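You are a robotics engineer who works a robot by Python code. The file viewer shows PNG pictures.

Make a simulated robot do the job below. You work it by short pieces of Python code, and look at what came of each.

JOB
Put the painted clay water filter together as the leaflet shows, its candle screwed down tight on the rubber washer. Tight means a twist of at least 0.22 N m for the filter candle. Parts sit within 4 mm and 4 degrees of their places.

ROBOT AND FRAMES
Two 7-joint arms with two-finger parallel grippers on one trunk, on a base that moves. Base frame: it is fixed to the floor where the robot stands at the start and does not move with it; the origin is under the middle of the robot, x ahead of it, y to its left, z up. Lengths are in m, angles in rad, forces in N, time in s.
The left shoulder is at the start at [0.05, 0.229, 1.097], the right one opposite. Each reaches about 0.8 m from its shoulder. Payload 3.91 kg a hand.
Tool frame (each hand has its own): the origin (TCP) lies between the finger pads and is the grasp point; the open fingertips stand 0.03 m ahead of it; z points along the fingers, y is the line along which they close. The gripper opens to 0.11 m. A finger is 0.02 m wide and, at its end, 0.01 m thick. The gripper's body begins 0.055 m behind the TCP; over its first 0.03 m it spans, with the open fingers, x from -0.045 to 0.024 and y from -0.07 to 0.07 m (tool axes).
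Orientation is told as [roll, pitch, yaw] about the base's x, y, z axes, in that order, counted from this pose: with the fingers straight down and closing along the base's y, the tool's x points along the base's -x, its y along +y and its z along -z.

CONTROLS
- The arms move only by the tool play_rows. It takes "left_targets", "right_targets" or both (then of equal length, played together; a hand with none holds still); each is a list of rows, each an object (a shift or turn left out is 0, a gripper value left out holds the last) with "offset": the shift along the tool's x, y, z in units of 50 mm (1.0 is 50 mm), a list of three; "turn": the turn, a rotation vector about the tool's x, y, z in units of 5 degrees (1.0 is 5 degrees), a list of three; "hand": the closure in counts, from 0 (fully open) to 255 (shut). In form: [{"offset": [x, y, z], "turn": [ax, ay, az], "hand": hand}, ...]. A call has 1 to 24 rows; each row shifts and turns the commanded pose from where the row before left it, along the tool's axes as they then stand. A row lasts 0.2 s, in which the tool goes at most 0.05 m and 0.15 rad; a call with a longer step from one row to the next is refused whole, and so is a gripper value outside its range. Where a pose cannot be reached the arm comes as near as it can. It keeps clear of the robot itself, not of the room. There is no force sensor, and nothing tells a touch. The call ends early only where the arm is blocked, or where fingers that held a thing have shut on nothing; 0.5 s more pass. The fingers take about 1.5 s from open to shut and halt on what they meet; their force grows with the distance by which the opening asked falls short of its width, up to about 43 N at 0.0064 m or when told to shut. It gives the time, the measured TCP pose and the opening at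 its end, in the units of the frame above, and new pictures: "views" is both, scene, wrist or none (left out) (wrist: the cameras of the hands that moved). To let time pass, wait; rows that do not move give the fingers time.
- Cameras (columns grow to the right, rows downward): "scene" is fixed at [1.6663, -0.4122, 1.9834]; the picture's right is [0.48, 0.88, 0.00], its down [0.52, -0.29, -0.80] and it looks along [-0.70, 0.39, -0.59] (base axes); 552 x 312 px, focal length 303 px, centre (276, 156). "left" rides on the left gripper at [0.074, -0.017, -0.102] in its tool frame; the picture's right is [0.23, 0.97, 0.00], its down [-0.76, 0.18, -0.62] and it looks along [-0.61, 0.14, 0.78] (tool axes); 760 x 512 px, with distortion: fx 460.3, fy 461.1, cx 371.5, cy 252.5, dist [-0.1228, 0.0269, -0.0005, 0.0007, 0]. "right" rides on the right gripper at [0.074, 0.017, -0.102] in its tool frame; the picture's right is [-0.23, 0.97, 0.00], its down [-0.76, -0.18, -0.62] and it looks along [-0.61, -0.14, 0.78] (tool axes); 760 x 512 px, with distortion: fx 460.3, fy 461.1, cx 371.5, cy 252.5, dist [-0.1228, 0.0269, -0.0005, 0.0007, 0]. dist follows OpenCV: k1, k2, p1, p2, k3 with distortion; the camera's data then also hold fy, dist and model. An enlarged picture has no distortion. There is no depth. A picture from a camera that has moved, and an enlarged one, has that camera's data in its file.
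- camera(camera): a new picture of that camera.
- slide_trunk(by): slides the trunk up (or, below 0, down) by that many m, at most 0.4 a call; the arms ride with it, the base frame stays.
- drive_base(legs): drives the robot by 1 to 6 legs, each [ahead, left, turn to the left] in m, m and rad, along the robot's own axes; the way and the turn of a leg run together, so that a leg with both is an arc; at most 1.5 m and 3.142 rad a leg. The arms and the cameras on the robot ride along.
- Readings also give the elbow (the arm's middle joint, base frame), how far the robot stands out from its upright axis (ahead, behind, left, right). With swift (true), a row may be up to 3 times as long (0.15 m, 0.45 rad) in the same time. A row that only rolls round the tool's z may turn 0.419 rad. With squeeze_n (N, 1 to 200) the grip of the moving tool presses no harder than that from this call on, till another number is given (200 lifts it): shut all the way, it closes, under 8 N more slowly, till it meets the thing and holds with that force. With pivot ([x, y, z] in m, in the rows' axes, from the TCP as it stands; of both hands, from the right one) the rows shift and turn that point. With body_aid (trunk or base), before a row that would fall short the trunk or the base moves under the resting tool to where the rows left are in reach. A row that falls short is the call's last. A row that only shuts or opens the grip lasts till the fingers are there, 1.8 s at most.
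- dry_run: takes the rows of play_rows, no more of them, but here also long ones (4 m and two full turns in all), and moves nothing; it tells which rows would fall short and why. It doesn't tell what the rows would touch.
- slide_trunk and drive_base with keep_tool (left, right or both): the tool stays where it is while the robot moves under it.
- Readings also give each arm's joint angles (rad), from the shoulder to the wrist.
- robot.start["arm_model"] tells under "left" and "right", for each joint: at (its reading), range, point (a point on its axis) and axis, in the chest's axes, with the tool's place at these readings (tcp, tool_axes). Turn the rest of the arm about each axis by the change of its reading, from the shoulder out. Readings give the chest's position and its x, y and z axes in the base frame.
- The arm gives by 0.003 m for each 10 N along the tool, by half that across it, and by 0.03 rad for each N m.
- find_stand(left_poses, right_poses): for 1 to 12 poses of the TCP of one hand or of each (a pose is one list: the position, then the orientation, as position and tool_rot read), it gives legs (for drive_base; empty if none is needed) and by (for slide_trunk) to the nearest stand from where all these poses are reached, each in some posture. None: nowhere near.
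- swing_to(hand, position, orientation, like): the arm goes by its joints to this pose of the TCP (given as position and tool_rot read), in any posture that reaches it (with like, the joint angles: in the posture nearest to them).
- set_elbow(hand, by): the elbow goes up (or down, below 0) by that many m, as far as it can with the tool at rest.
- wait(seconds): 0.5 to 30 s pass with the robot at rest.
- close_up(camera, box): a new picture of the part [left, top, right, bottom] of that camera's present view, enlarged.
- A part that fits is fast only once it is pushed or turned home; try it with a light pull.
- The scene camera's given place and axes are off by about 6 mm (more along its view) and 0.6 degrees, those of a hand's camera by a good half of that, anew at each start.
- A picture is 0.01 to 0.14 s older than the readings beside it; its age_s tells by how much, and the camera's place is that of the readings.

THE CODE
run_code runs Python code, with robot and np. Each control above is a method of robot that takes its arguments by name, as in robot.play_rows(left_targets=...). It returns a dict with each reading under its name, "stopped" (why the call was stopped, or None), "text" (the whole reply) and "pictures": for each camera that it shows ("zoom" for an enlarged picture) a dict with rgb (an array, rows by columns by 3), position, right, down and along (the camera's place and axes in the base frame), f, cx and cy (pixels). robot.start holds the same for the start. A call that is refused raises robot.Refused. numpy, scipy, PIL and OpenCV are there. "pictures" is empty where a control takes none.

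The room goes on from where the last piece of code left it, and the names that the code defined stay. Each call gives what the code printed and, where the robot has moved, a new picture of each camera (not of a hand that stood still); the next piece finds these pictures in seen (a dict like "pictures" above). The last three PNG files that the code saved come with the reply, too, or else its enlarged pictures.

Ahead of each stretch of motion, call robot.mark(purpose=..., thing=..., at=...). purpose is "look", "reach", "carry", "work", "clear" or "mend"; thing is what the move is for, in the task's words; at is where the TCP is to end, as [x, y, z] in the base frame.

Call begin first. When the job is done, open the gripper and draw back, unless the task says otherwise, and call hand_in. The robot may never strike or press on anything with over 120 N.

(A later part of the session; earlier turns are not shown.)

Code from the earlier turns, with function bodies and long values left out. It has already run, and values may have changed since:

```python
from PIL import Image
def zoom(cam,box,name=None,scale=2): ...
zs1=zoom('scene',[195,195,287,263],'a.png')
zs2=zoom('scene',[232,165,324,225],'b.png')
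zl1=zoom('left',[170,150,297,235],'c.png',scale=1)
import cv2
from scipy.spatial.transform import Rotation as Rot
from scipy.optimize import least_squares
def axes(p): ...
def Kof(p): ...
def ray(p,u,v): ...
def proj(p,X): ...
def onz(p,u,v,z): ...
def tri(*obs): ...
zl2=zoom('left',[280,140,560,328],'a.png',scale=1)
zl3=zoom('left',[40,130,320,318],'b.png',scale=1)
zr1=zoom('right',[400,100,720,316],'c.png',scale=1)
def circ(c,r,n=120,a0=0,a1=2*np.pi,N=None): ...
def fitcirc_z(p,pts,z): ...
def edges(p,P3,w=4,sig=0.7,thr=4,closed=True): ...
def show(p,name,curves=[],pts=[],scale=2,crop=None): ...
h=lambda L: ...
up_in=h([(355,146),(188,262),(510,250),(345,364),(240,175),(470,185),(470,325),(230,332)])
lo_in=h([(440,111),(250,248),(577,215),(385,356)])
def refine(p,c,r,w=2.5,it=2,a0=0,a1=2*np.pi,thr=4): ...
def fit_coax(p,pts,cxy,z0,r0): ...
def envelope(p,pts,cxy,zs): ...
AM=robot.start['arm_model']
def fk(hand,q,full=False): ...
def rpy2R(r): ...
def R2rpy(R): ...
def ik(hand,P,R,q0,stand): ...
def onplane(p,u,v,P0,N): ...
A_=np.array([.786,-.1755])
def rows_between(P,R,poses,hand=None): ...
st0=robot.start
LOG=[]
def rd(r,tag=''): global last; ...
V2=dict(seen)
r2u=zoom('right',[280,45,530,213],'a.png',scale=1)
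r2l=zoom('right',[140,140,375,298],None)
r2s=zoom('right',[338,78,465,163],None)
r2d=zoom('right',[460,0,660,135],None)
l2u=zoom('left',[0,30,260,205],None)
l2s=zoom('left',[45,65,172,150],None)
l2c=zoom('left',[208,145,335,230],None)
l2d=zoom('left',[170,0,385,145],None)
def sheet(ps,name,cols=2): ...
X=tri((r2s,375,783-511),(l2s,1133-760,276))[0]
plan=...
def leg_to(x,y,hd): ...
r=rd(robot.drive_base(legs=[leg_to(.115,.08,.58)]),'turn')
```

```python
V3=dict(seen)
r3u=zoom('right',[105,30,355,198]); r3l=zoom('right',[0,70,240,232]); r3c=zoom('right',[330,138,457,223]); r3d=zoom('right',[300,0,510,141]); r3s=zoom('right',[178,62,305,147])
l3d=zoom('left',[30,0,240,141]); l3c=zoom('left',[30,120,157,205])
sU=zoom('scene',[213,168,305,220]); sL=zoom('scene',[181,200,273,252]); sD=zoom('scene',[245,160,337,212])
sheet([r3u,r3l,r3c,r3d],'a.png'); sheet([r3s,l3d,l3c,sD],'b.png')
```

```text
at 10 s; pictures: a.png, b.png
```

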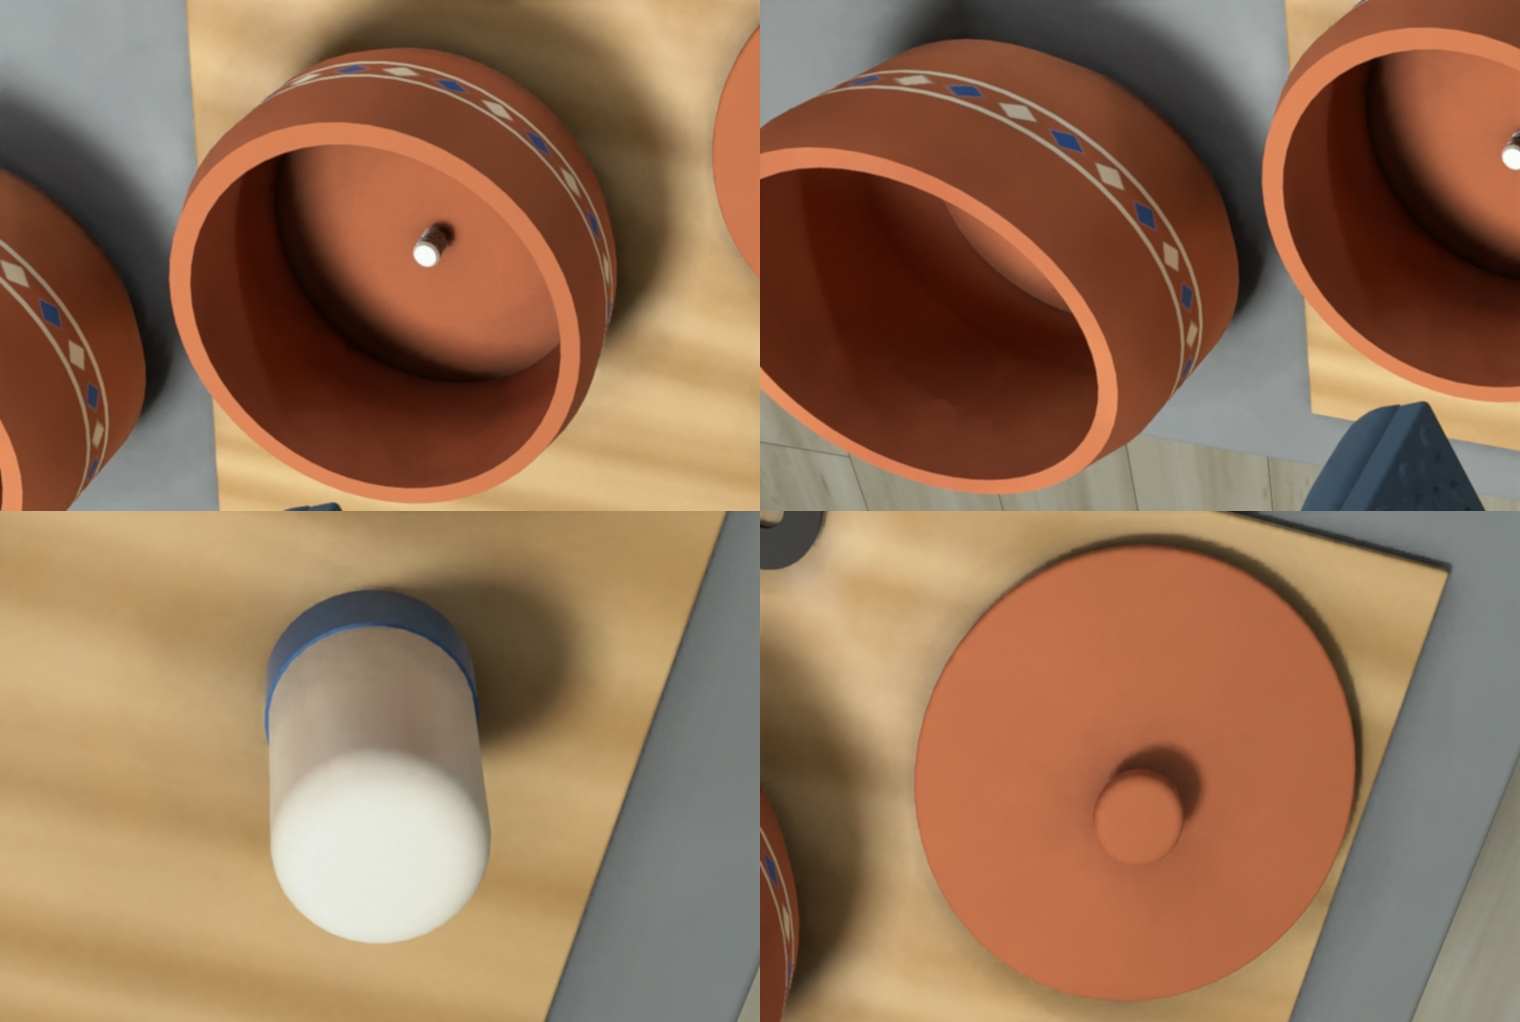

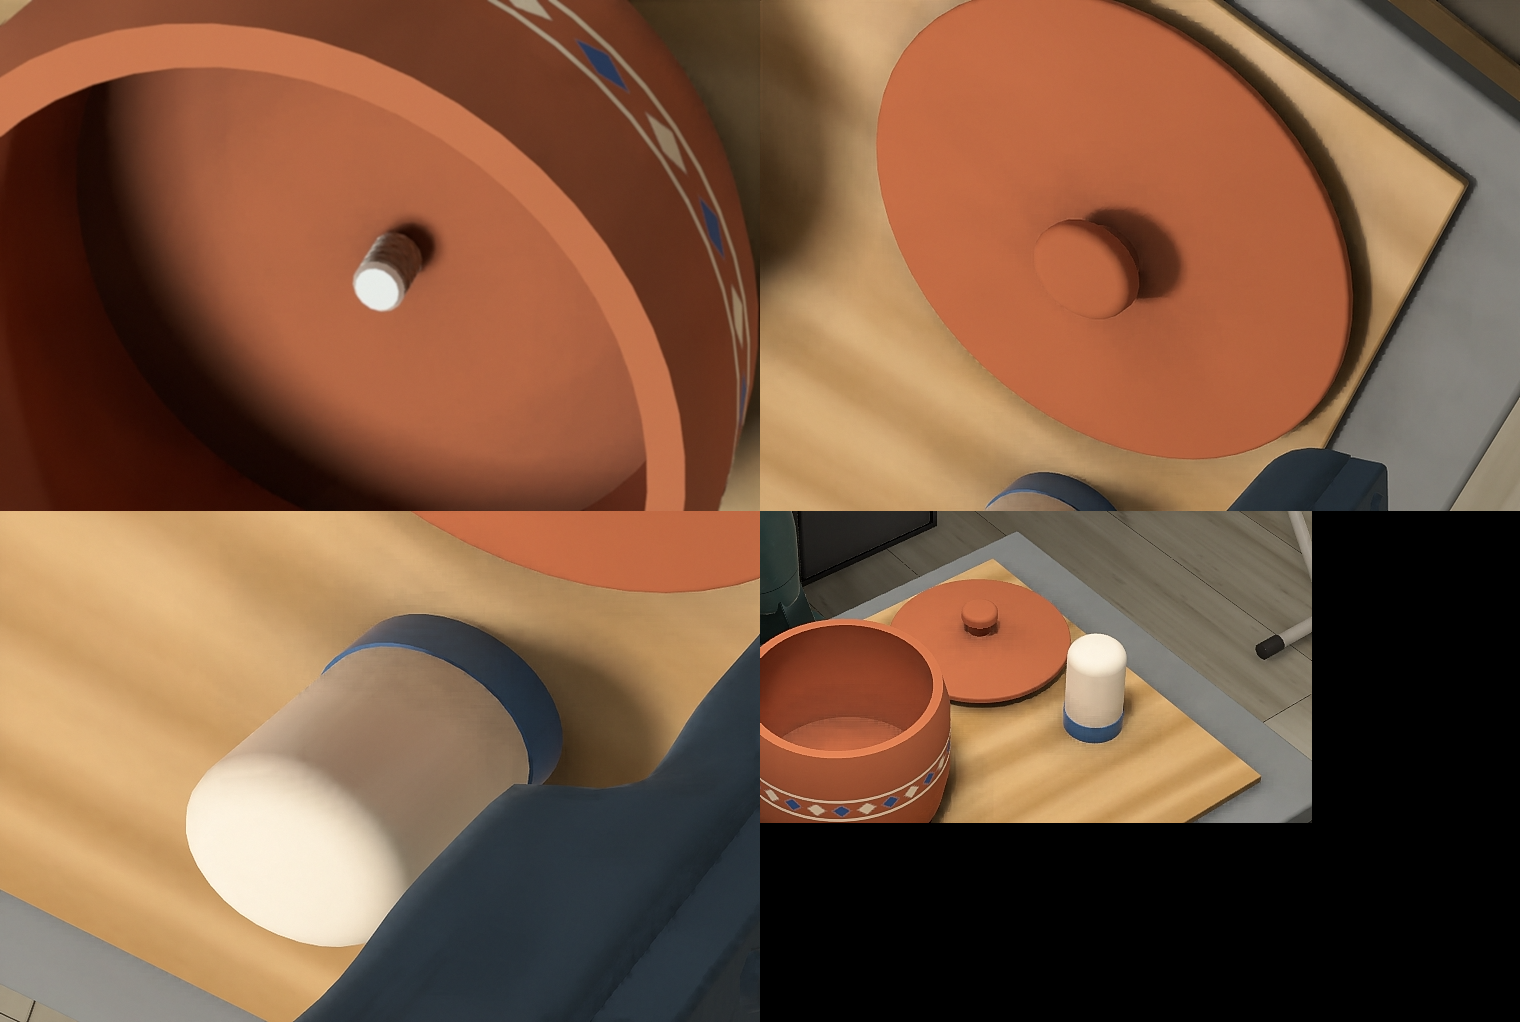

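```python
CAL={'scene':np.zeros(6),'left':np.zeros(6),'right':np.zeros(6)}
def normpts(p,pts):
    pts=np.array(pts,float)+.5
    if p.get('dist') is not None: n=cv2.undistortPointsIter(pts[:,None],Kof(p),np.array(p['dist']),None,None,(3,50,1e-10))[:,0]
    else: n=(pts-[p['cx'],p['cy']])/p['f']
    return np.c_[n,np.ones(len(n))]
def cor(p,cam,d=None):
    d=CAL[cam] if d is None else d; A=axes(p); q=dict(p); q['position']=np.array(p['position'])+A@d[:3]; B=A@Rot.from_rotvec(d[3:]).as_matrix()
    q['right'],q['down'],q['along']=B.T; q['cx']=p['cx']-.5; q['cy']=p['cy']-.5; return q
OBS=[]; OBJ={}
def vkey(p): return tuple(np.round(p['position'],4))
def addc(p,cam,name,e): OBS.append(dict(cam=cam,name=name,kind='c',n=normpts(p,e),A=axes(p),o=np.array(p['position']),v=vkey(p),f=p['f']))
def addp(p,cam,name,u,v,s=1.): OBS.append(dict(cam=cam,name=name,kind='p',n=normpts(p,[(u,v)]),A=axes(p),o=np.array(p['position']),v=vkey(p),f=p['f']/s))
def rim_edges(p,pts,z,dr=0,w=3,thr=3):
    c,r,_=fitcirc_z(p,pts,z); c,r,s,e=refine(p,c,r,w=w+1,thr=thr)
    if dr: c,r,s,e=refine(p,c,r+dr,w=w,thr=thr)
    d=np.array([np.linalg.norm(onz(p,u,v,z)-c)-r for u,v in e]); e=e[abs(d)<.0004]
    return e
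OBJ.update(Ui=[.664,.041,.968,.076],Uo=[.664,.041,.968,.084],Li=[.786,-.176,.988,.076],Lo=[.786,-.176,.988,.084],stud=[.665,.041,.881],bNL=[.438,.316,.84],bNR=[.497,-.099,.84],bFL=[.8,.37,.84],bFR=[.86,-.05,.84],lid=[.55,.237,.855,.085],wo=[.51,.076,.846,.02])
for p,cam,nm,pts in [(zs2,'scene','U',up_in),(zs1,'scene','L',lo_in),(r2u,'right','U',[(192,310),(380,142),(562,300),(370,484)]),(l2u,'left','U',[(34,240),(150,136),(428,370),(200,443)]),(r2l,'right','L',[(330,199),(531,360),(380,476),(470,245)]),(r3u,'right','U',[(191,285),(340,144),(560,350),(415,487)]),(r3l,'right','L',[(60,168),(338,390),(235,479),(20,370),(250,240)])]:
    z=OBJ[nm+'i'][2]
    for suf,dr in [('i',0),('o',.0083)]:
        e=rim_edges(p,pts,z,dr); print(cam,nm+suf,len(e),fitcirc_z(p,e,z)); addc(p,cam,nm+suf,e)
addc(zr1,'right','Uo',[(253,495),(290,441),(350,401),(425,381)])
addp(r2s,'right','stud',375,783-511);addp(l2s,'left','stud',1133-760,276);addp(r3s,'right','stud',378,289)
addp(zs2,'scene','bNL',306,15.3);addp(sD,'scene','bNL',232.5,48);addp(zl2,'left','bNL',508,114);addp(l2d,'left','bNL',694,71);addp(r3d,'right','bNL',687,61);addp(l3d,'left','bNL',704,184)
addp(zs1,'scene','bNR',189.5,10);addp(zl3,'left','bNR',96,71);addp(zr1,'right','bNR',60,151)
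addp(zs2,'scene','bFL',538,204.5);addp(V2['left'],'left','bFL',309,254,.7);addp(V3['right'],'right','bFL',414.5,244,.7)
addp(zs1,'scene','bFR',374,223.5);addp(r2l,'right','bFR',676,307);addp(r3l,'right','bFR',552,412);addp(l2u,'left','bFR',191,489)
addc(zl1,'left','wo',rim_edges(zl1,[(275,250),(370,172),(500,285),(405,361)],.846,thr=1))
def ba(verbose=True,extra=None):
    names=sorted({o['name'] for o in OBS}); views=sorted({o['v'] for o in OBS if o['cam']!='scene'}); cams=list(CAL)
    idx={};x0=[]
    for c in cams: idx[c]=slice(len(x0),len(x0)+6); x0+=list(CAL[c])
    for n in names: idx[n]=slice(len(x0),len(x0)+len(OBJ[n])); x0+=list(OBJ[n])
    for v in views: idx[v]=slice(len(x0),len(x0)+6); x0+=[0]*6
    def f(x,rep=False):
        out=[]
        for o in OBS:
            d=x[idx[o['cam']]]+(x[idx[o['v']]] if o['cam']!='scene' else 0)
            O=o['o']+o['A']@d[:3]; D=o['n']@(o['A']@Rot.from_rotvec(d[3:]).as_matrix()).T; q=x[idx[o['name']]]
            if o['kind']=='c':
                P=O+D*((q[2]-O[2])/D[:,2])[:,None]; e=np.hypot(P[:,0]-q[0],P[:,1]-q[1])-q[3]; s=np.linalg.norm(q[:3]-O)/o['f']*(.5*np.sqrt(len(e)/12) if len(e)>12 else 1.5)
            else:
                u=D[0]/np.linalg.norm(D[0]); e=np.cross(u,q-O); s=np.linalg.norm(q-O)/o['f']
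            if rep and abs(e).max()>.0007: print('  res',o['cam'],o['name'],round(np.sqrt((e**2).mean())*1000,2))
            out.append(e/s)
        for c in cams: out.append(x[idx[c]]/(np.r_[[.006]*3,[.008]*3]*(1 if c=='scene' else .5)))
        for v in views: out.append(x[idx[v]]/np.r_[[.0006]*3,[.001]*3])
        for a,b,k in TIES:
            if a in idx and b in idx: out.append((x[idx[a]][:k]-x[idx[b]][:k])/.0001)
        if extra: out.append(extra(x[idx['right']]))
        return np.concatenate(out)
    s=least_squares(f,np.array(x0,float),loss='soft_l1',f_scale=2); x=s.x; f(x,verbose)
    sd=np.sqrt(np.diag(np.linalg.pinv(s.jac.T@s.jac)))
    for c in cams:
        CAL[c]=x[idx[c]]; print(c,CAL[c]*1000,'+-',sd[idx[c]]*1000)
    for n in names:
        OBJ[n]=x[idx[n]]
        if verbose: print(n,OBJ[n],(sd[idx[n]]*1000).round(1))
    global VD
    VD={v:x[idx[v]] for v in views}
TIES=[('Ui','Uo',3),('Li','Lo',3),('Ui','stud',2)]
OBS=[o for o in OBS if o['name']!='wo']
ba()
```

```text
scene Ui 116 (array([0.6593, 0.0416, 0.968 ]), np.float64(0.07572432648553566), np.float64(0.0001673244204318749))
scene Uo 102 (array([0.6591, 0.0416, 0.968 ]), np.float64(0.08394522192672295), np.float64(0.0001569381378543906))
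scene Li 115 (array([ 0.7863, -0.1754,  0.988 ]), np.float64(0.07559749763655278), np.float64(0.00017213931519659108))
scene Lo 109 (array([ 0.7863, -0.1754,  0.988 ]), np.float64(0.083758182698934), np.float64(0.00019024257479555065))
right Ui 120 (array([0.6647, 0.0416, 0.968 ]), np.float64(0.07648361196756041), np.float64(6.907641022903259e-05))
right Uo 116 (array([0.6647, 0.0416, 0.968 ]), np.float64(0.08471935812555545), np.float64(7.022894605877637e-05))
left Ui 97 (array([0.6644, 0.042 , 0.968 ]), np.float64(0.07651571774710884), np.float64(0.0001177690399269787))
left Uo 92 (array([0.6644, 0.042 , 0.968 ]), np.float64(0.08467957213056936), np.float64(0.00013032141095530955))
right Li 83 (array([ 0.7868, -0.1769,  0.988 ]), np.float64(0.07610552115665012), np.float64(8.238006763993721e-05))
right Lo 86 (array([ 0.7868, -0.177 ,  0.988 ]), np.float64(0.08441179418955436), np.float64(9.047950144957632e-05))
right Ui 120 (array([0.6622, 0.0422, 0.968 ]), np.float64(0.07645972613671737), np.float64(7.076165469394422e-05))
right Uo 117 (array([0.6622, 0.0421, 0.968 ]), np.float64(0.08471331854960623), np.float64(8.548980092084095e-05))
right Li 93 (array([ 0.7839, -0.1754,  0.988 ]), np.float64(0.07588798564937567), np.float64(8.263714585888254e-05))
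right Lo 88 (array([ 0.7839, -0.1754,  0.988 ]), np.float64(0.08420989326046767), np.float64(6.394730865429795e-05))
  res right Uo 1.15
  res right bFL 1.16
scene [-0.7049  2.5107 -7.6752  3.0587  2.2229  1.3396] +- [3.887  3.4126 5.0679 1.7493 1.985  2.2581]
left [ 1.4399 -1.4501 -0.4734 -2.7837 -0.7195  4.3423] +- [1.5464 1.8109 1.9092 1.77   2.0125 2.0161]
right [-0.1215 -0.5714 -0.5654  1.2236  3.7205 -5.279 ] +- [1.4879 1.807  1.8965 1.3109 1.7966 1.9335]
Li [ 0.7861 -0.1741  0.9872  0.0761] [2.3 2.1 2.4 0.2]
Lo [ 0.7862 -0.1741  0.9872  0.0844] [2.3 2.1 2.4 0.3]
Ui [0.6612 0.0435 0.97   0.0761] [2.  1.7 2.4 0.2]
Uo [0.6611 0.0435 0.97   0.0843] [2.  1.7 2.4 0.2]
bFL [0.8174 0.3712 0.8424] [2.6 2.2 2.9]
bFR [ 0.8748 -0.0463  0.8437] [2.6 2.2 2.8]
bNL [0.4402 0.3189 0.8424] [1.7 1.5 2.8]
bNR [ 0.4978 -0.098   0.8425] [1.9 1.8 2.8]
stud [0.6612 0.0435 0.8844] [2.  1.7 2.6]
at 10 s; pictures: none, as the robot has not moved
```

```python
f1=zoom('right',[140,180,267,265]); f2=zoom('right',[510,110,637,195]); f3=zoom('right',[30,345,220,473]); f4=zoom('right',[495,270,725,424])
sheet([f1,f2,f3,f4],'a.png')
def pose(r=None):
    r=r or last; return np.array(r['right_position']),rpy2R(r['right_tool_rot'])
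def totool(p,r=None):
    P,R=pose(r); q=dict(p); q['position']=R.T@(np.array(p['position'])-P)
    for k in ['right','down','along']: q[k]=R.T@np.array(p[k])
    return q
for p,r in [(f1,last),(r2u,LOG[1][1]),(zr1,st0)]:
    t=totool(p,r); print(t['position'],t['right'],t['down'],t['along'])
for p,s in [(f1,-1),(f2,1)]:
    t=totool(cor(p,'right')); print(proj(t,[[.01,s*.055,.03],[-.01,s*.055,.03],[-.01,s*.055,0]]))
```

```text
[ 0.0739  0.0155 -0.1025] [-0.2283  0.9736 -0.0018] [-0.7619 -0.1799 -0.6222] [-0.6061 -0.1407  0.7828]
[ 0.0715  0.0149 -0.1022] [-0.2276  0.9737 -0.0004] [-0.762  -0.1783 -0.6224] [-0.6062 -0.1414  0.7826]
[ 0.0721  0.016  -0.1032] [-0.2264  0.974   0.0007] [-0.7636 -0.177  -0.621 ] [-0.6046 -0.1412  0.7839]
[[423.8612  78.6011]
 [562.1585 345.0811]
 [431.3771 673.5022]]
[[193.2772  94.9956]
 [190.1177 409.6552]
 [368.7947 703.2421]]
at 10 s; pictures: a.png
```

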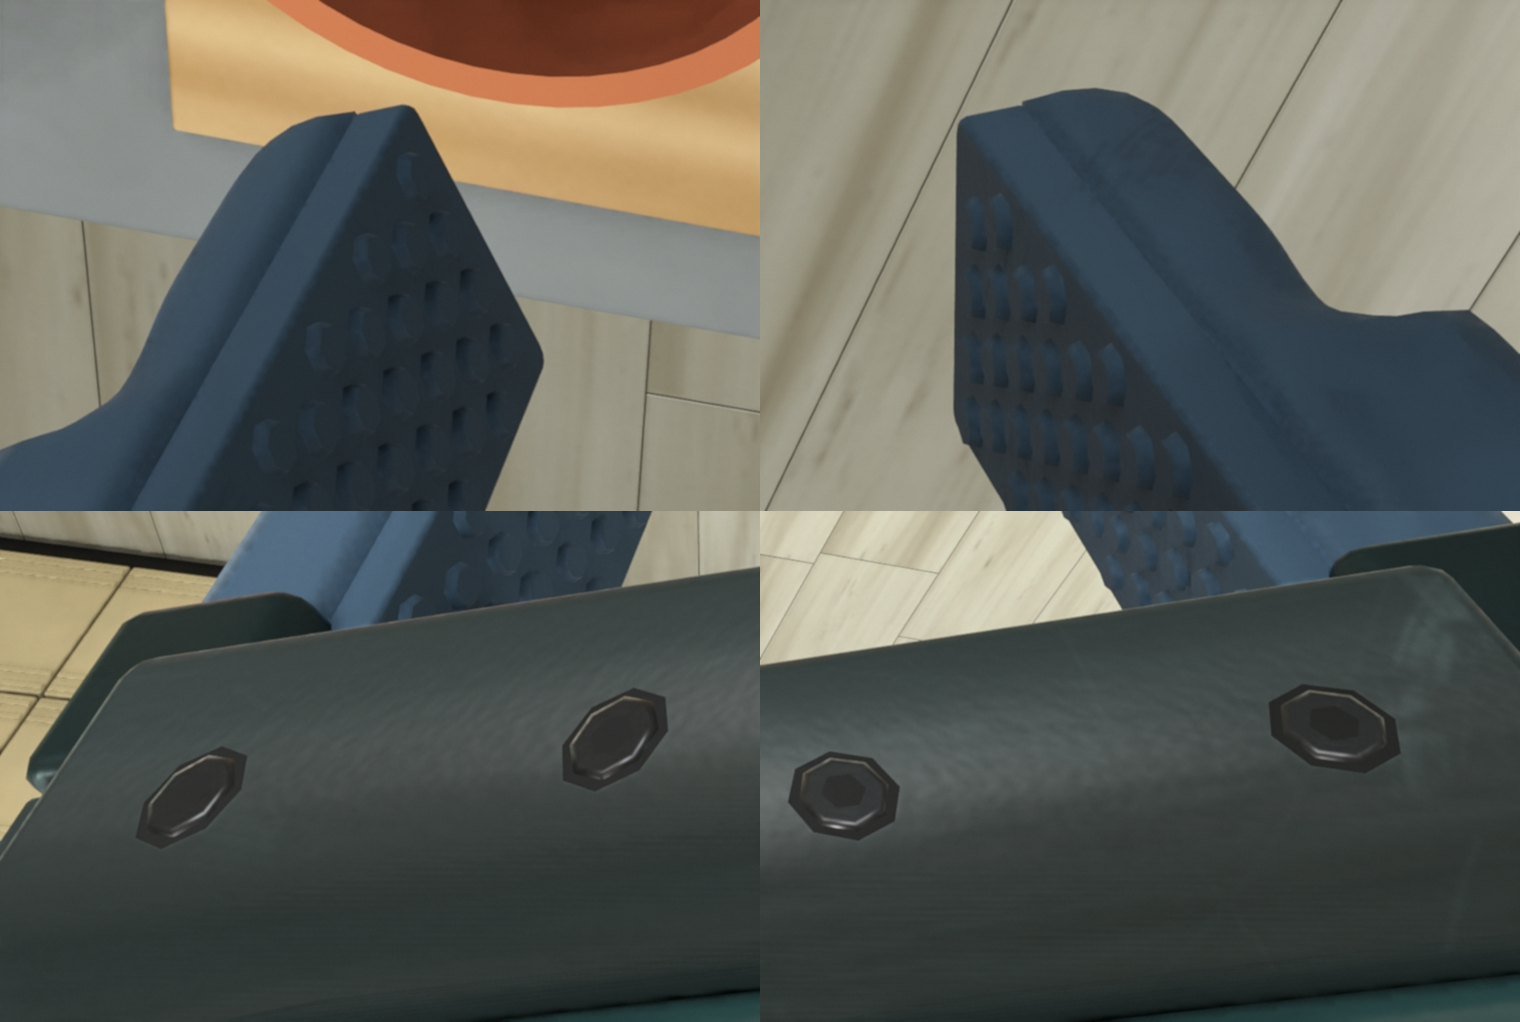

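```python
NOM=dict(position=np.array([.0737,.0172,-.1022]),right=np.array([-.2274,.9738,0]),down=np.array([-.7624,-.1781,-.6221]),along=np.array([-.6058,-.1415,.7829]))
AN=axes(NOM)
def intool(p):
    q=dict(p); q.update(NOM); return cor(q,'right')
HF=dict(tn=(normpts(f1,[(411,102)])[0],normpts(f2,[(198,118)])[0]),tf=(normpts(f1,[(546,360)])[0],normpts(f2,[(194,422)])[0]),
        so=(normpts(f3,[(191,797-511)])[0],normpts(f4,[(574.5,728-511)])[0]),si=(normpts(f3,[(615,739.5-511)])[0],normpts(f4,[(84,796-511)])[0]),rc=(normpts(f3,[(131,662-511)])[0],normpts(f4,[(677,561-511)])[0]))
def handpts(d):
    O=NOM['position']+AN@d[:3]; B=AN@Rot.from_rotvec(d[3:]).as_matrix(); out={}
    for k,(a,b) in HF.items():
        a=B@a;b=B@b
        if k[0]=='t': out[k]=(O+a*(.03-O[2])/a[2],O+b*(.03-O[2])/b[2])
        else: out[k]=(O+a*(.0235-O[0])/a[0],O+b*(.0235-O[0])/b[0])
    return out
def extra(d):
    h=handpts(d); r=[]
    for k,(a,b) in h.items():
        r+=[(a[1]+b[1])/2/.0002]
        if k[0]=='t': r+=[(a[0]-b[0])/.0004,((b[1]-a[1])/2-.0553)/.0005]
        else: r+=[(a[2]-b[2])/.0002]
    r+=[(h['tn'][0][0]+h['tn'][1][0]+h['tf'][0][0]+h['tf'][1][0])/4/.0003]
    return np.array(r)
print(handpts(np.zeros(6))); ba(extra=extra); print(handpts(CAL['right']))
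```

```text
{'tn': (array([ 0.0081, -0.0553,  0.03  ]), array([0.0075, 0.0562, 0.03  ])), 'tf': (array([-0.0114, -0.0554,  0.03  ]), array([-0.0119,  0.056 ,  0.03  ])), 'so': (array([ 0.0235, -0.043 , -0.0655]), array([ 0.0235,  0.045 , -0.0658])), 'si': (array([ 0.0235, -0.023 , -0.0656]), array([ 0.0235,  0.0253, -0.0658])), 'rc': (array([ 0.0235, -0.0514, -0.0574]), array([ 0.0235,  0.0534, -0.0578]))}
  res right Uo 1.15
  res right bFL 1.19
scene [-2.9423  3.3467 -7.6193  2.9882  2.9691  1.8621] +- [2.6299 3.0319 3.9295 1.7345 1.5364 1.9809]
left [ 0.6512 -2.1218 -0.1341 -2.6134 -1.1792  5.2749] +- [1.0696 1.1363 1.2061 1.7553 1.8309 1.586 ]
right [-1.3513 -1.4205 -0.1727  1.0958  3.5737 -4.1115] +- [0.1913 0.3274 0.8482 1.2872 1.3773 0.9128]
Li [ 0.7857 -0.1755  0.9863  0.0761] [1.4 1.  1.5 0.2]
Lo [ 0.7857 -0.1755  0.9863  0.0844] [1.4 1.  1.5 0.2]
Ui [0.6609 0.0423 0.9692 0.0761] [1.1 0.7 1.5 0.2]
Uo [0.6609 0.0423 0.9692 0.0843] [1.1 0.7 1.5 0.2]
bFL [0.8176 0.3698 0.8416] [1.8 1.4 2.1]
bFR [ 0.8744 -0.0477  0.8429] [1.7 1.1 1.9]
bNL [0.4402 0.318  0.8416] [0.9 0.9 1.8]
bNR [ 0.4974 -0.0991  0.8417] [1.1 0.9 2. ]
stud [0.6609 0.0423 0.8836] [1.1 0.7 1.7]
{'tn': (array([ 0.0098, -0.0554,  0.03  ]), array([0.0098, 0.0553, 0.03  ])), 'tf': (array([-0.0096, -0.0555,  0.03  ]), array([-0.0096,  0.0553,  0.03  ])), 'so': (array([ 0.0235, -0.0452, -0.0638]), array([ 0.0235,  0.0452, -0.0638])), 'si': (array([ 0.0235, -0.0247, -0.0638]), array([ 0.0235,  0.0248, -0.0638])), 'rc': (array([ 0.0235, -0.0537, -0.0555]), array([ 0.0235,  0.054 , -0.0554]))}
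at 10 s; pictures: none, as the robot has not moved
```

```python
def corv(p,cam): return cor(p,cam,CAL[cam]+VD.get(vkey(p),0))
U=np.array(OBJ['Ui'][:3]); L=np.array(OBJ['Li'][:3])
print('crease',fit_coax(corv(l2u,'left'),[(131,150),(130,220),(150,285),(200,365),(258,425)],U[:2],.92,.083),fit_coax(corv(r3u,'right'),[(237,190),(237,260),(255,325),(275,360)],U[:2],.92,.083))
print('floor',fit_coax(corv(l2u,'left'),[(189,145),(190,200),(225,275),(300,340),(380,372)],U[:2],.86,.076),fit_coax(corv(r3u,'right'),[(277,160),(278,220),(310,300),(380,362),(460,382),(540,360)],U[:2],.86,.076))
print('base edge',fit_coax(corv(zs2,'scene'),h([(215,505),(260,535),(350,551),(440,532),(490,497)]),U[:2],.85,.08))
zs=np.arange(.84,.975,.005)
E1=envelope(corv(zs2,'scene'),h([(162,310),(165,370),(178,440),(260,535),(350,551),(440,532),(500,485),(525,435),(538,370),(538,300),(530,255)]),U[:2],zs).min(1)
E2=envelope(corv(zl3,'left'),[(400,301),(480,313),(560,350),(610,400),(628,450)],U[:2],zs).min(1)
E3=envelope(corv(l2u,'left'),[(290,42),(400,70),(500,170),(536,260),(100,97),(60,127)],U[:2],zs).min(1)
E4=envelope(corv(zr1,'right'),[(330,243),(260,275),(205,350),(198,400),(205,450),(217,495)],U[:2],zs).min(1)
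print(np.c_[zs,E1,E2,E3,E4])
def oncyl(p,u,v,c,r):
    o,d=ray(p,u,v); a=d[:2]@d[:2]; b=2*d[:2]@(o[:2]-c); cc=(o[:2]-c)@(o[:2]-c)-r*r; t=(-b-np.sqrt(b*b-4*a*cc))/2/a; X=o+t*d
    return round(np.degrees(np.arctan2(X[1]-c[1],X[0]-c[0])),1),round(X[2],3)
print('U blue',[oncyl(corv(l2u,'left'),u,v,U[:2],.092) for u,v in [(309,82),(408,143),(476,225)]],[oncyl(corv(zs2,'scene'),u/2,v/2,U[:2],.092) for u,v in [(265,456),(350,468),(435,452)]])
print('Lband',fit_coax(corv(r3l,'right'),[(206,91),(307,141),(385,216),(426,296),(106,80)],L[:2],.92,.094))
print('L blue',[oncyl(corv(r3l,'right'),u,v,L[:2],.095) for u,v in [(206,91),(307,141),(385,216)]],[oncyl(corv(zs1,'scene'),u/2,v/2,L[:2],.095) for u,v in [(328,457),(416,467),(505,445)]])
```

```text
crease (array([0.932 , 0.0676]), np.float64(0.007562116886778982)) (array([0.9195, 0.0765]), np.float64(0.0013963798959306863))
floor (array([0.8642, 0.0748]), np.float64(0.0005778092137687313)) (array([0.8584, 0.0774]), np.float64(0.0007061488795959095))
base edge (array([0.8541, 0.0852]), np.float64(0.0006358056965495798))
[[0.84   0.0722 0.0713 0.0749 0.0751]
 [0.845  0.0768 0.0757 0.0776 0.0787]
 [0.85   0.0813 0.0801 0.0802 0.0812]
 [0.855  0.0842 0.0846 0.0828 0.0833]
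 [0.86   0.0855 0.0865 0.0855 0.0855]
 [0.865  0.0865 0.0881 0.0871 0.0864]
 [0.87   0.0878 0.0899 0.0883 0.0872]
 [0.875  0.0893 0.092  0.0897 0.0883]
 [0.88   0.091  0.0943 0.0911 0.0895]
 [0.885  0.0907 0.0968 0.0927 0.0906]
 [0.89   0.0906 0.0996 0.0943 0.0902]
 [0.895  0.0907 0.1025 0.096  0.0901]
 [0.9    0.091  0.1056 0.0977 0.0903]
 [0.905  0.0909 0.1089 0.0962 0.0908]
 [0.91   0.0911 0.1123 0.0948 0.0915]
 [0.915  0.0916 0.1158 0.0936 0.0924]
 [0.92   0.0922 0.1195 0.0925 0.0916]
 [0.925  0.0913 0.1233 0.0916 0.0911]
 [0.93   0.0907 0.1271 0.0908 0.091 ]
 [0.935  0.09   0.1311 0.0903 0.0912]
 [0.94   0.0897 0.1351 0.0899 0.0917]
 [0.945  0.0895 0.1393 0.0896 0.0926]
 [0.95   0.0883 0.1434 0.0888 0.0938]
 [0.955  0.0874 0.1477 0.0878 0.0953]
 [0.96   0.0868 0.152  0.0871 0.0971]
 [0.965  0.0866 0.1564 0.0865 0.0991]
 [0.97   0.0868 0.1608 0.0861 0.1015]]
U blue [(np.float64(178.0), np.float64(0.92)), (np.float64(152.7), np.float64(0.918)), (np.float64(127.8), np.float64(0.918))] [(np.float64(-52.0), np.float64(0.918)), (np.float64(-26.7), np.float64(0.918)), (np.float64(-1.4), np.float64(0.917))]
Lband (array([0.9288, 0.0927]), np.float64(6.698929834253642e-05))
L blue [(np.float64(179.7), np.float64(0.933)), (np.float64(155.2), np.float64(0.932)), (np.float64(130.4), np.float64(0.932))] [(np.float64(-48.8), np.float64(0.932)), (np.float64(-23.7), np.float64(0.931)), (np.float64(1.3), np.float64(0.931))]
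at 10 s; pictures: none, as the robot has not moved
```

```python
from scipy.spatial.transform import Slerp
CMD=[np.array([.4585,.1580,1.3772]),rpy2R([0,0,.582])]
def cnt(w): return int(round(255*(1-w/.11)))
def rounded(pts,rad):
    pts=[np.array(p,float) for p in pts]; out=[pts[0]]
    for i in range(1,len(pts)-1):
        a,b,c=pts[i-1],pts[i],pts[i+1]; ri=rad[i-1] if hasattr(rad,'__len__') else rad
        la,lc=np.linalg.norm(a-b),np.linalg.norm(c-b)
        p0=b+(a-b)/la*min(ri,la*(1 if i==1 else .5)); p2=b+(c-b)/lc*min(ri,lc*(1 if i==len(pts)-2 else .5))
        out+=[(1-t)**2*p0+2*t*(1-t)*b+t*t*p2 for t in np.linspace(0,1,20)]
    out.append(pts[-1]); out=np.array(out); s=np.r_[0,np.cumsum(np.linalg.norm(np.diff(out,axis=0),axis=1)+1e-9)]
    return out,s
def mkpath(pts,R1=None,rad=.06,step=.045,rs=(0,1),hand=None,hs=0,n=None,rstep=.14):
    P0,Ra=CMD; R1=Ra if R1 is None else R1
    C,s=rounded([P0]+list(pts),rad); sl=Slerp([0,1],Rot.from_matrix([Ra,R1]))
    for N in ([n] if n else range(1,80)):
        k=np.arange(N); wv=np.minimum(1,np.minimum((k+1)/2.5,(N-k)/3.5)); u=np.cumsum(wv)/wv.sum()
        Ps=np.array([[np.interp(x*s[-1],s,C[:,j]) for j in range(3)] for x in u]); v=np.clip((u-rs[0])/(rs[1]-rs[0]),0,1); Rs=sl(v)
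        ang=Rot.from_matrix(Ra.T@R1).magnitude()
        if np.diff(np.r_[0,u]).max()*s[-1]<=step and np.diff(np.r_[0,v]).max()*ang<=rstep: break
    return [(P,R.as_matrix(),hand if x>=hs else None) for P,R,x in zip(Ps,Rs,u)]
def dry(poses):
    r=robot.dry_run(right_targets=rows_between(*CMD,poses[:24])); print('dry',len(poses),r['text']); return 'every row is in reach' in r['text']
ERR=[]
def play(poses,tag='',**kw):
    for i in range(0,len(poses),24):
        ch=poses[i:i+24]; r=robot.play_rows(right_targets=rows_between(*CMD,ch),**kw); CMD[0],CMD[1]=np.array(ch[-1][0],float),ch[-1][1]
        rd(r,tag); P,R=pose(r); e=(P-CMD[0])*1000; er=Rot.from_matrix(R@CMD[1].T).as_rotvec()*1000; ERR.append((tag,e,er)); print('   cmd',CMD[0],'err mm',e.round(1),'mrad',er.round(1))
        extra_=[l for l in r['text'].split('\n') if not any(l.startswith(k) for k in st0.keys())]
        if extra_: print('   ',extra_)
        if r['stopped'] or np.linalg.norm(e)>12: raise RuntimeError('stopped/short')
    return r
def grip(hand,tag='grip',**kw): return play([(CMD[0],CMD[1],hand)],tag,**kw)
psi=-.4; Rg=rpy2R([-.145,0,psi]); yh=np.array([-np.sin(psi),np.cos(psi),0])
Pg=U-yh*.0826+[0,0,-.015]; pre=Pg-Rg[:,2]*.075
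ps=mkpath([Pg-Rg[:,2]*.19,pre],Rg,rad=.1,rs=(0,.85),hand=cnt(.04))
if dry(ps+[(Pg,Rg)]):
    robot.mark(purpose='reach',thing='upper pot',at=Pg.tolist()); play(ps,'pre')
    r4=zoom('right',[0,0,760,512]); c4=cor(r4,'right'); show(c4,'a.png',[circ(U,.0761),circ(U,.0843),circ(OBJ['stud'],.005,20)],scale=1)
```

```text
dry 13 every row is in reach
pre t 13.3 stopped None P [0.6304, -0.0231, 1.0278] rot [-0.146, -0.002, -0.399] w 0.0397 q [1.808, 1.274, -2.019, 1.96, -1.581, 1.487, -1.487] chest [0.1135, 0.0799, 1.2668]
   cmd [ 0.633  -0.0238  1.0284] err mm [-2.6  0.7 -0.6] mrad [-1.7 -1.5  1. ]
    ["right joints allow a turn about the tool's z of: [4.363, -1.396]"]
at 13 s; pictures: scene, right, a.png
```

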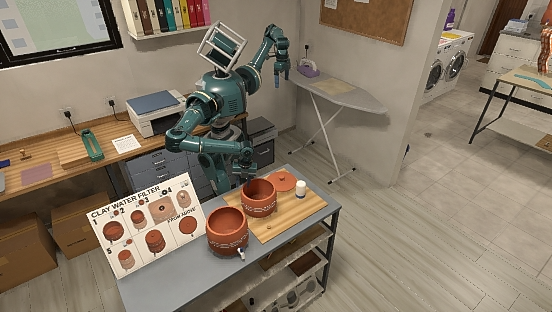

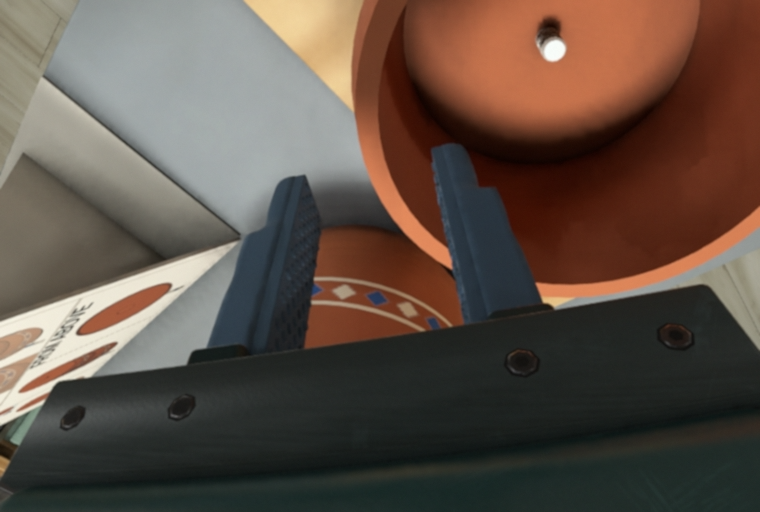

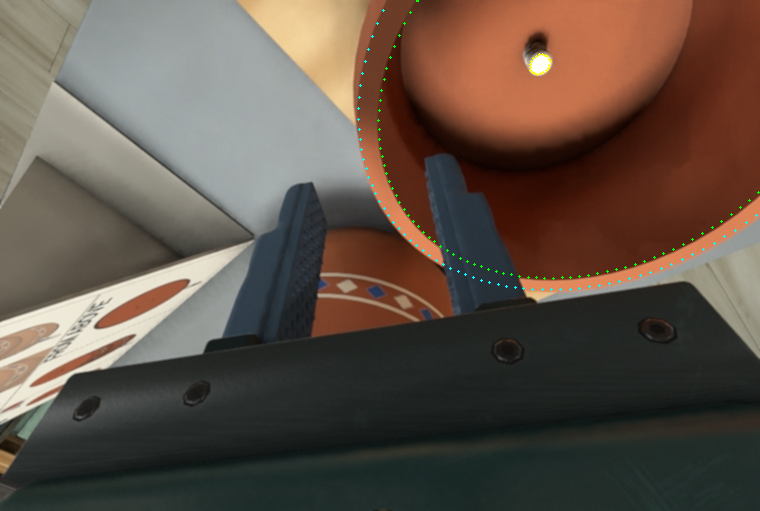

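```python
def camat(p,P,R):
    t=intool(p); q=dict(t); q['position']=P+R@t['position']
    for k in ['right','down','along']: q[k]=R@t[k]
    return q
def tcp_from_cam(p):
    R=axes(p)@AN.T; return np.array(p['position'])-R@NOM['position'],R
def rim2(pc,c,r,w=4,thr=3,tol=.0004):
    c,r,s,e=refine(pc,c,r,w=w,thr=thr); d=np.array([np.linalg.norm(onz(pc,u,v,c[2])-c)-r for u,v in e]); return e[abs(d)<tol]
def blob(p,uv,rad=25,thr=225):
    u,v=map(int,uv); m=(p['rgb'].min(2)>thr); Y,X=np.nonzero(m); k=np.hypot(X-u,Y-v)<rad; return X[k].mean(),Y[k].mean(),k.sum()
print('tcp by cam',tcp_from_cam(r4)[0])
for nm in ['Ui','Uo']:
    e=rim2(c4,U,OBJ[nm][3]); print(len(e),fitcirc_z(camat(r4,*CMD),e,U[2]),fitcirc_z(c4,e,U[2])); addc(r4,'right',nm,e)
b=blob(r4,(539,63)); print(b); addp(r4,'right','stud',b[0],b[1],.6)
ba(extra=extra)
```

```text
tcp by cam [ 0.6315 -0.0229  1.0274]
55 (array([0.6629, 0.0419, 0.9692]), np.float64(0.077656874155596), np.float64(8.015461890563944e-05)) (array([0.6611, 0.0425, 0.9692]), np.float64(0.07712226681667983), np.float64(7.504764447932235e-05))
48 (array([0.6631, 0.0416, 0.9692]), np.float64(0.08590553893865088), np.float64(0.00014373807931845298)) (array([0.6613, 0.0422, 0.9692]), np.float64(0.08532325219145047), np.float64(0.0001294239156570537))
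(np.float64(540.1567944250871), np.float64(64.20905923344948), np.int64(287))
  res right Uo 1.25
  res right bFL 1.16
scene [-3.6591  1.569  -3.8903  2.8347  2.9683  2.0041] +- [2.406  2.8224 2.9339 1.713  1.5122 1.9284]
left [ 0.1338 -1.7635 -0.7726 -2.5303 -1.3188  5.4741] +- [1.0181 1.1024 1.1048 1.7404 1.7957 1.5515]
right [-1.3308 -1.4648 -0.3448  0.803   3.4929 -4.0212] +- [0.1779 0.3174 0.7647 1.1738 1.267  0.8889]
Li [ 0.7843 -0.1749  0.9881  0.0758] [0.8 0.8 1.  0.2]
Lo [ 0.7843 -0.1749  0.9881  0.0841] [0.8 0.8 1.  0.2]
Ui [0.6599 0.0422 0.971  0.0759] [0.7 0.5 1.  0.1]
Uo [0.6599 0.0422 0.9711 0.0841] [0.7 0.5 1.  0.1]
bFL [0.8162 0.3688 0.8438] [1.4 1.2 1.7]
bFR [ 0.8728 -0.0475  0.8451] [1.2 0.9 1.4]
bNL [0.4399 0.3172 0.8436] [0.8 0.7 1.4]
bNR [ 0.4968 -0.0988  0.8438] [0.9 0.8 1.5]
stud [0.6599 0.0422 0.8857] [0.7 0.5 1.2]
at 13 s; pictures: none, as the robot has not moved
```

```python
U=np.array(OBJ['Ui'][:3]); L=np.array(OBJ['Li'][:3])
Uc=np.array([.6608,.0417,.972]); Pg=Uc-yh*.0824+[0,0,-.015]
play(mkpath([Pg],step=.03)+[(Pg,Rg,255)],'grasp pot')
r5=zoom('right',[0,0,760,512]); c5=cor(r5,'right'); show(c5,'a.png',[circ(U,.0759),circ(U,.0841),circ(OBJ['stud'],.005,20),circ(U-[0,0,.108],.0755)],scale=1)
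s5=zoom('scene',[213,168,305,220]); show(cor(s5,'scene'),'b.png',[circ(U,.0759),circ(U,.0841),circ(U-[0,0,.115],.0841)])
```

```text
grasp pot t 15.4 stopped None P [0.6246, -0.0339, 0.9557] rot [-0.131, -0.001, -0.386] w 0.0087 q [1.648, 1.265, -2.072, 1.927, -1.695, 1.295, -1.494] chest [0.1133, 0.08, 1.2668]
   cmd [ 0.6287 -0.0342  0.957 ] err mm [-4.1  0.3 -1.3] mrad [12.5 -6.3 14. ]
    ["right joints allow a turn about the tool's z of: [4.363, -1.396]"]
at 15 s; pictures: scene, right, a.png, b.png
```

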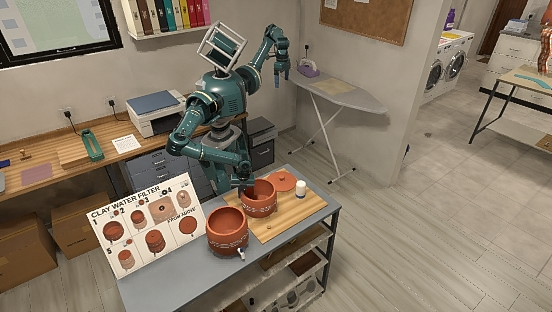

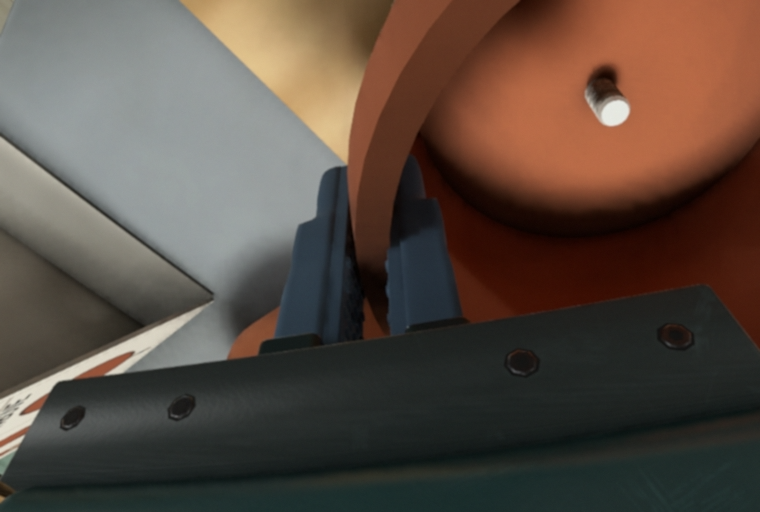

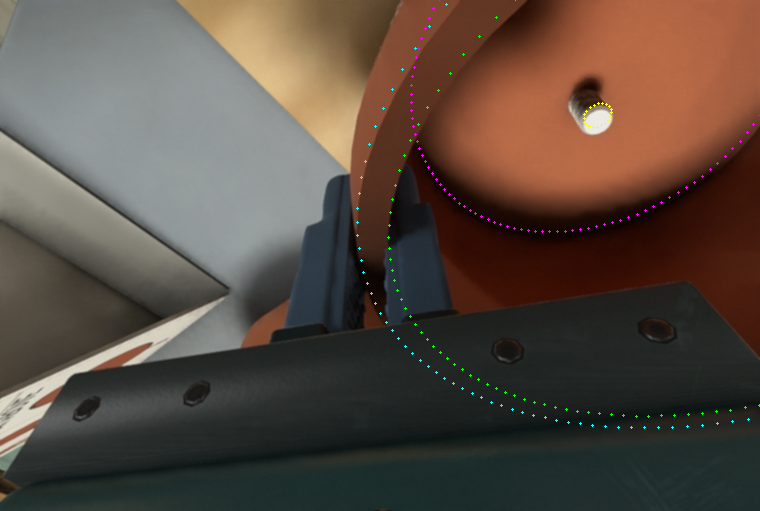

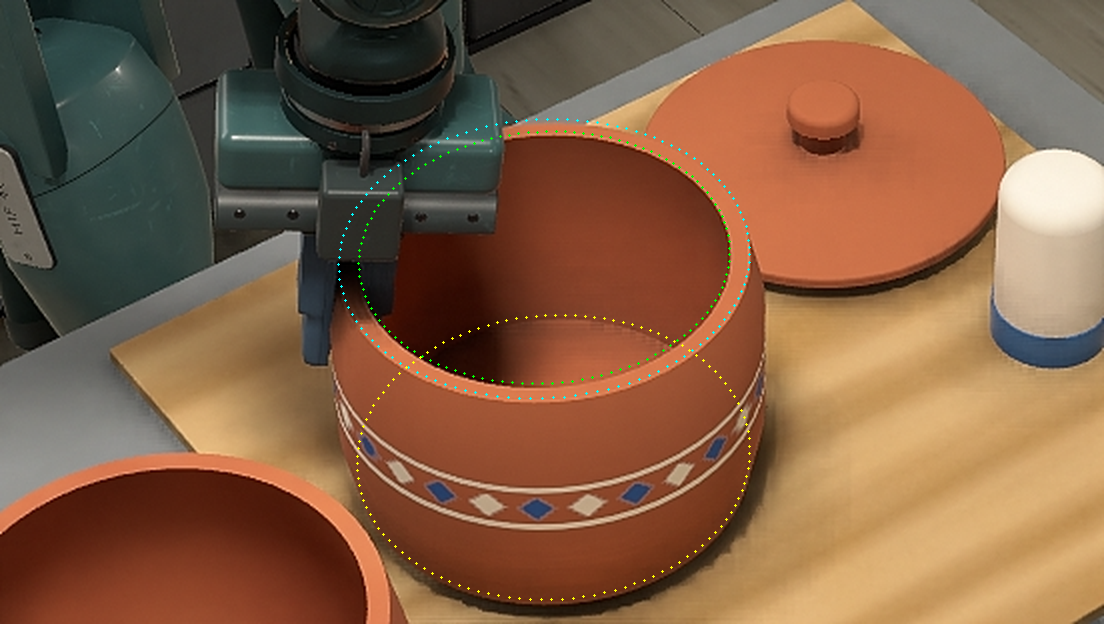

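```python
dxy=np.r_[L[:2]-U[:2],0]
ps=mkpath([Pg+[0,0,.2],Pg+dxy+[0,0,.2],Pg+dxy+[0,0,.178]],rad=[.09,.02],step=.04)
if dry(ps):
    robot.mark(purpose='carry',thing='upper pot',at=(Pg+dxy+[0,0,.132]).tolist()); play(ps,'carry pot')
r6=zoom('right',[0,0,760,512]); s6=zoom('scene',[165,165,289,235],'b.png')
```

```text
dry 13 every row is in reach
carry pot t 19.7 stopped None P [0.7521, -0.2518, 1.1343] rot [-0.149, -0.002, -0.401] w 0.0087 q [1.979, 1.517, -1.827, 1.339, -1.695, 1.826, -2.363] chest [0.115, 0.0788, 1.2688]
   cmd [ 0.7531 -0.2513  1.135 ] err mm [-1.  -0.5 -0.7] mrad [-4.5 -0.3 -1. ]
    ["right joints allow a turn about the tool's z of: [5.236, -0.524]"]
at 20 s; pictures: scene, right, b.png
```

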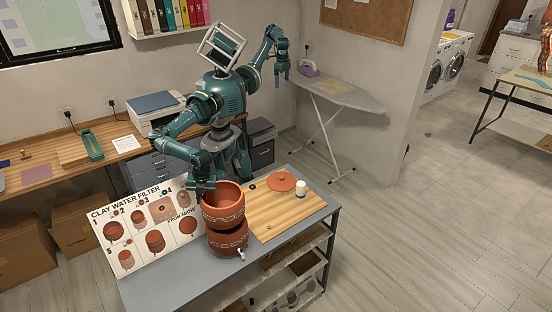

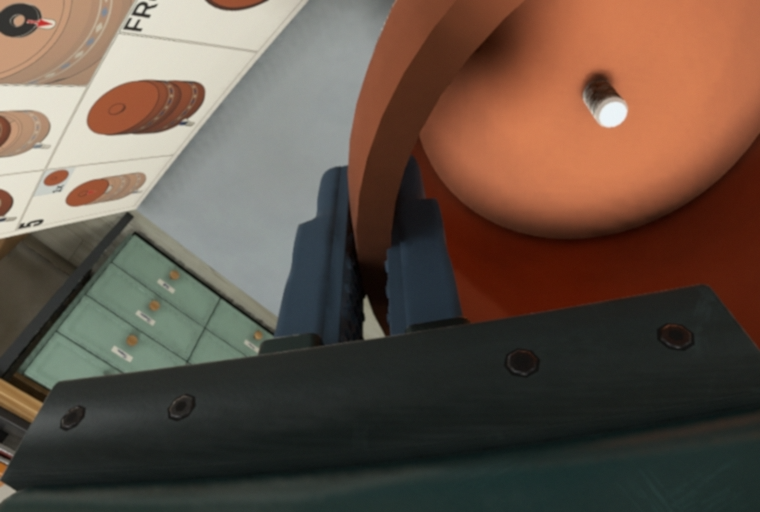

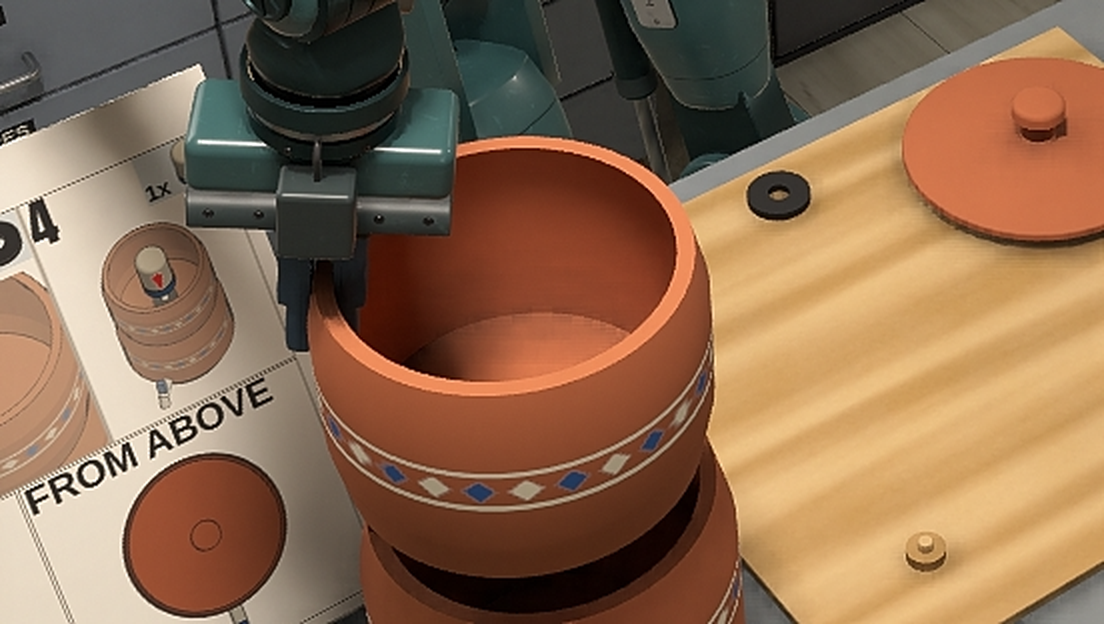

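```python
def rays(p,pts):
    pts=np.array(pts,float); n=np.c_[(pts-[p['cx'],p['cy']])/p['f'],np.ones(len(pts))]; D=n@axes(p).T; return np.array(p['position']),D/np.linalg.norm(D,axis=1)[:,None]
def Nof(x): N=np.array([x[3],x[4],1.]); return N/np.linalg.norm(N)
def cres(p,e,C,N,r):
    O,D=rays(p,e); P=O+D*(((C-O)@N)/(D@N))[:,None]; return np.linalg.norm(P-C,axis=1)-r
def fitpose(x0,circs,pts=[],ws=(6,3,2),prior=None):
    x=np.array(x0,float)
    for w in ws:
        Es=[edges(p,circ(x[:3]+Nof(x)*dz,r,n,a0,a1,Nof(x)),w=w*wk,thr=thr) for p,dz,r,a0,a1,n,wk,thr in circs]
        def f(x):
            N=Nof(x); out=[cres(c[0],e,x[:3]+N*c[1],N,c[2])/.0003*np.sqrt(10/max(10,len(e))) for c,e in zip(circs,Es) if len(e)]
            for p,dz,uv in pts:
                O,D=rays(p,[uv]); out.append(np.cross(D[0],x[:3]+N*dz-O)/.0002)
            if prior: out.append(prior(x))
            return np.concatenate(out)
        x=least_squares(f,x,loss='cauchy',f_scale=1 if w>3 else .6).x
    print('fit',x,[ (len(e),round(np.median(abs(cres(c[0],e,x[:3]+Nof(x)*c[1],Nof(x),c[2])))*1000,2)) for c,e in zip(circs,Es) if len(e)])
    return x,Es
c6=cor(r6,'right'); cs6=cor(s6,'scene'); print(tcp_from_cam(r6)[0])
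b6=blob(r6,(594,123)); print(b6)
d=np.radians
x0=[*L[:2],1.149,0,0]
xs,Es=fitpose(x0,[(cs6,0,.0759,d(-95),d(175),80,1,4),(cs6,0,.0841,d(-80),d(175),80,1,4),(cs6,-.1155,.0841,d(-60),d(40),40,1,4)])
xh,Eh=fitpose(x0,[(c6,0,.0759,d(195),d(245),40,2,1),(c6,0,.0841,d(200),d(240),40,2,1)],[(c6,-.0853,b6[:2])])
xb,Eb=fitpose(x0,[(cs6,0,.0759,d(-95),d(175),80,1,4),(cs6,0,.0841,d(-80),d(175),80,1,4),(cs6,-.1155,.0841,d(-60),d(40),40,1,4),(c6,0,.0759,d(195),d(245),40,2,1),(c6,0,.0841,d(200),d(240),40,2,1)],[(c6,-.0853,b6[:2])])
for x in (xs,xh,xb): print('foot',x[:3]-Nof(x)*.127,'L',L)
N=Nof(xb)
show(cs6,'a.png',[circ(xb[:3],.0759,N=N),circ(xb[:3],.0841,N=N),circ(xb[:3]-N*.1155,.0841,N=N),circ(L,.0759)])
show(c6,'b.png',[circ(xb[:3],.0759,N=N),circ(xb[:3],.0841,N=N),circ(xb[:3]-N*.107,.0765,N=N),circ(xb[:3]-N*.0853,.005,20,N=N)],scale=1)
# same fit on the resting pot as a reference
cU=cor(sU,'scene'); fitpose([*U,0,0],[(cU,0,.0759,d(-95),d(175),80,1,4),(cU,0,.0841,d(-80),d(175),80,1,4),(cU,-.1155,.0841,d(-60),d(20),40,.6,4)]);print(U)
sW=zoom('scene',[215,160,307,212],'c.png')
```

```text
[ 0.7514 -0.2532  1.1349]
(np.float64(594.7188841201717), np.float64(122.8862660944206), np.int64(466))
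fit [ 0.7975 -0.1805  1.1579 -0.043   0.0571] [(55, np.float64(0.47)), (75, np.float64(0.56)), (40, np.float64(0.21))]
fit [ 0.7882 -0.1789  1.1487  0.0086  0.0246] [(40, np.float64(0.13)), (40, np.float64(0.18))]
fit [ 0.7885 -0.1791  1.1515 -0.0088 -0.0512] [(60, np.float64(0.97)), (63, np.float64(1.07)), (11, np.float64(1.83)), (40, np.float64(0.09)), (40, np.float64(0.11))]
foot [ 0.803  -0.1877  1.0312] L [ 0.7843 -0.1749  0.9881]
foot [ 0.7872 -0.182   1.0217] L [ 0.7843 -0.1749  0.9881]
foot [ 0.7896 -0.1726  1.0247] L [ 0.7843 -0.1749  0.9881]
fit [ 0.6591  0.0427  0.9702 -0.0006 -0.0007] [(80, np.float64(0.16)), (78, np.float64(0.03)), (40, np.float64(0.02))]
[0.6599 0.0422 0.971 ]
at 20 s; pictures: a.png, b.png, c.png
```

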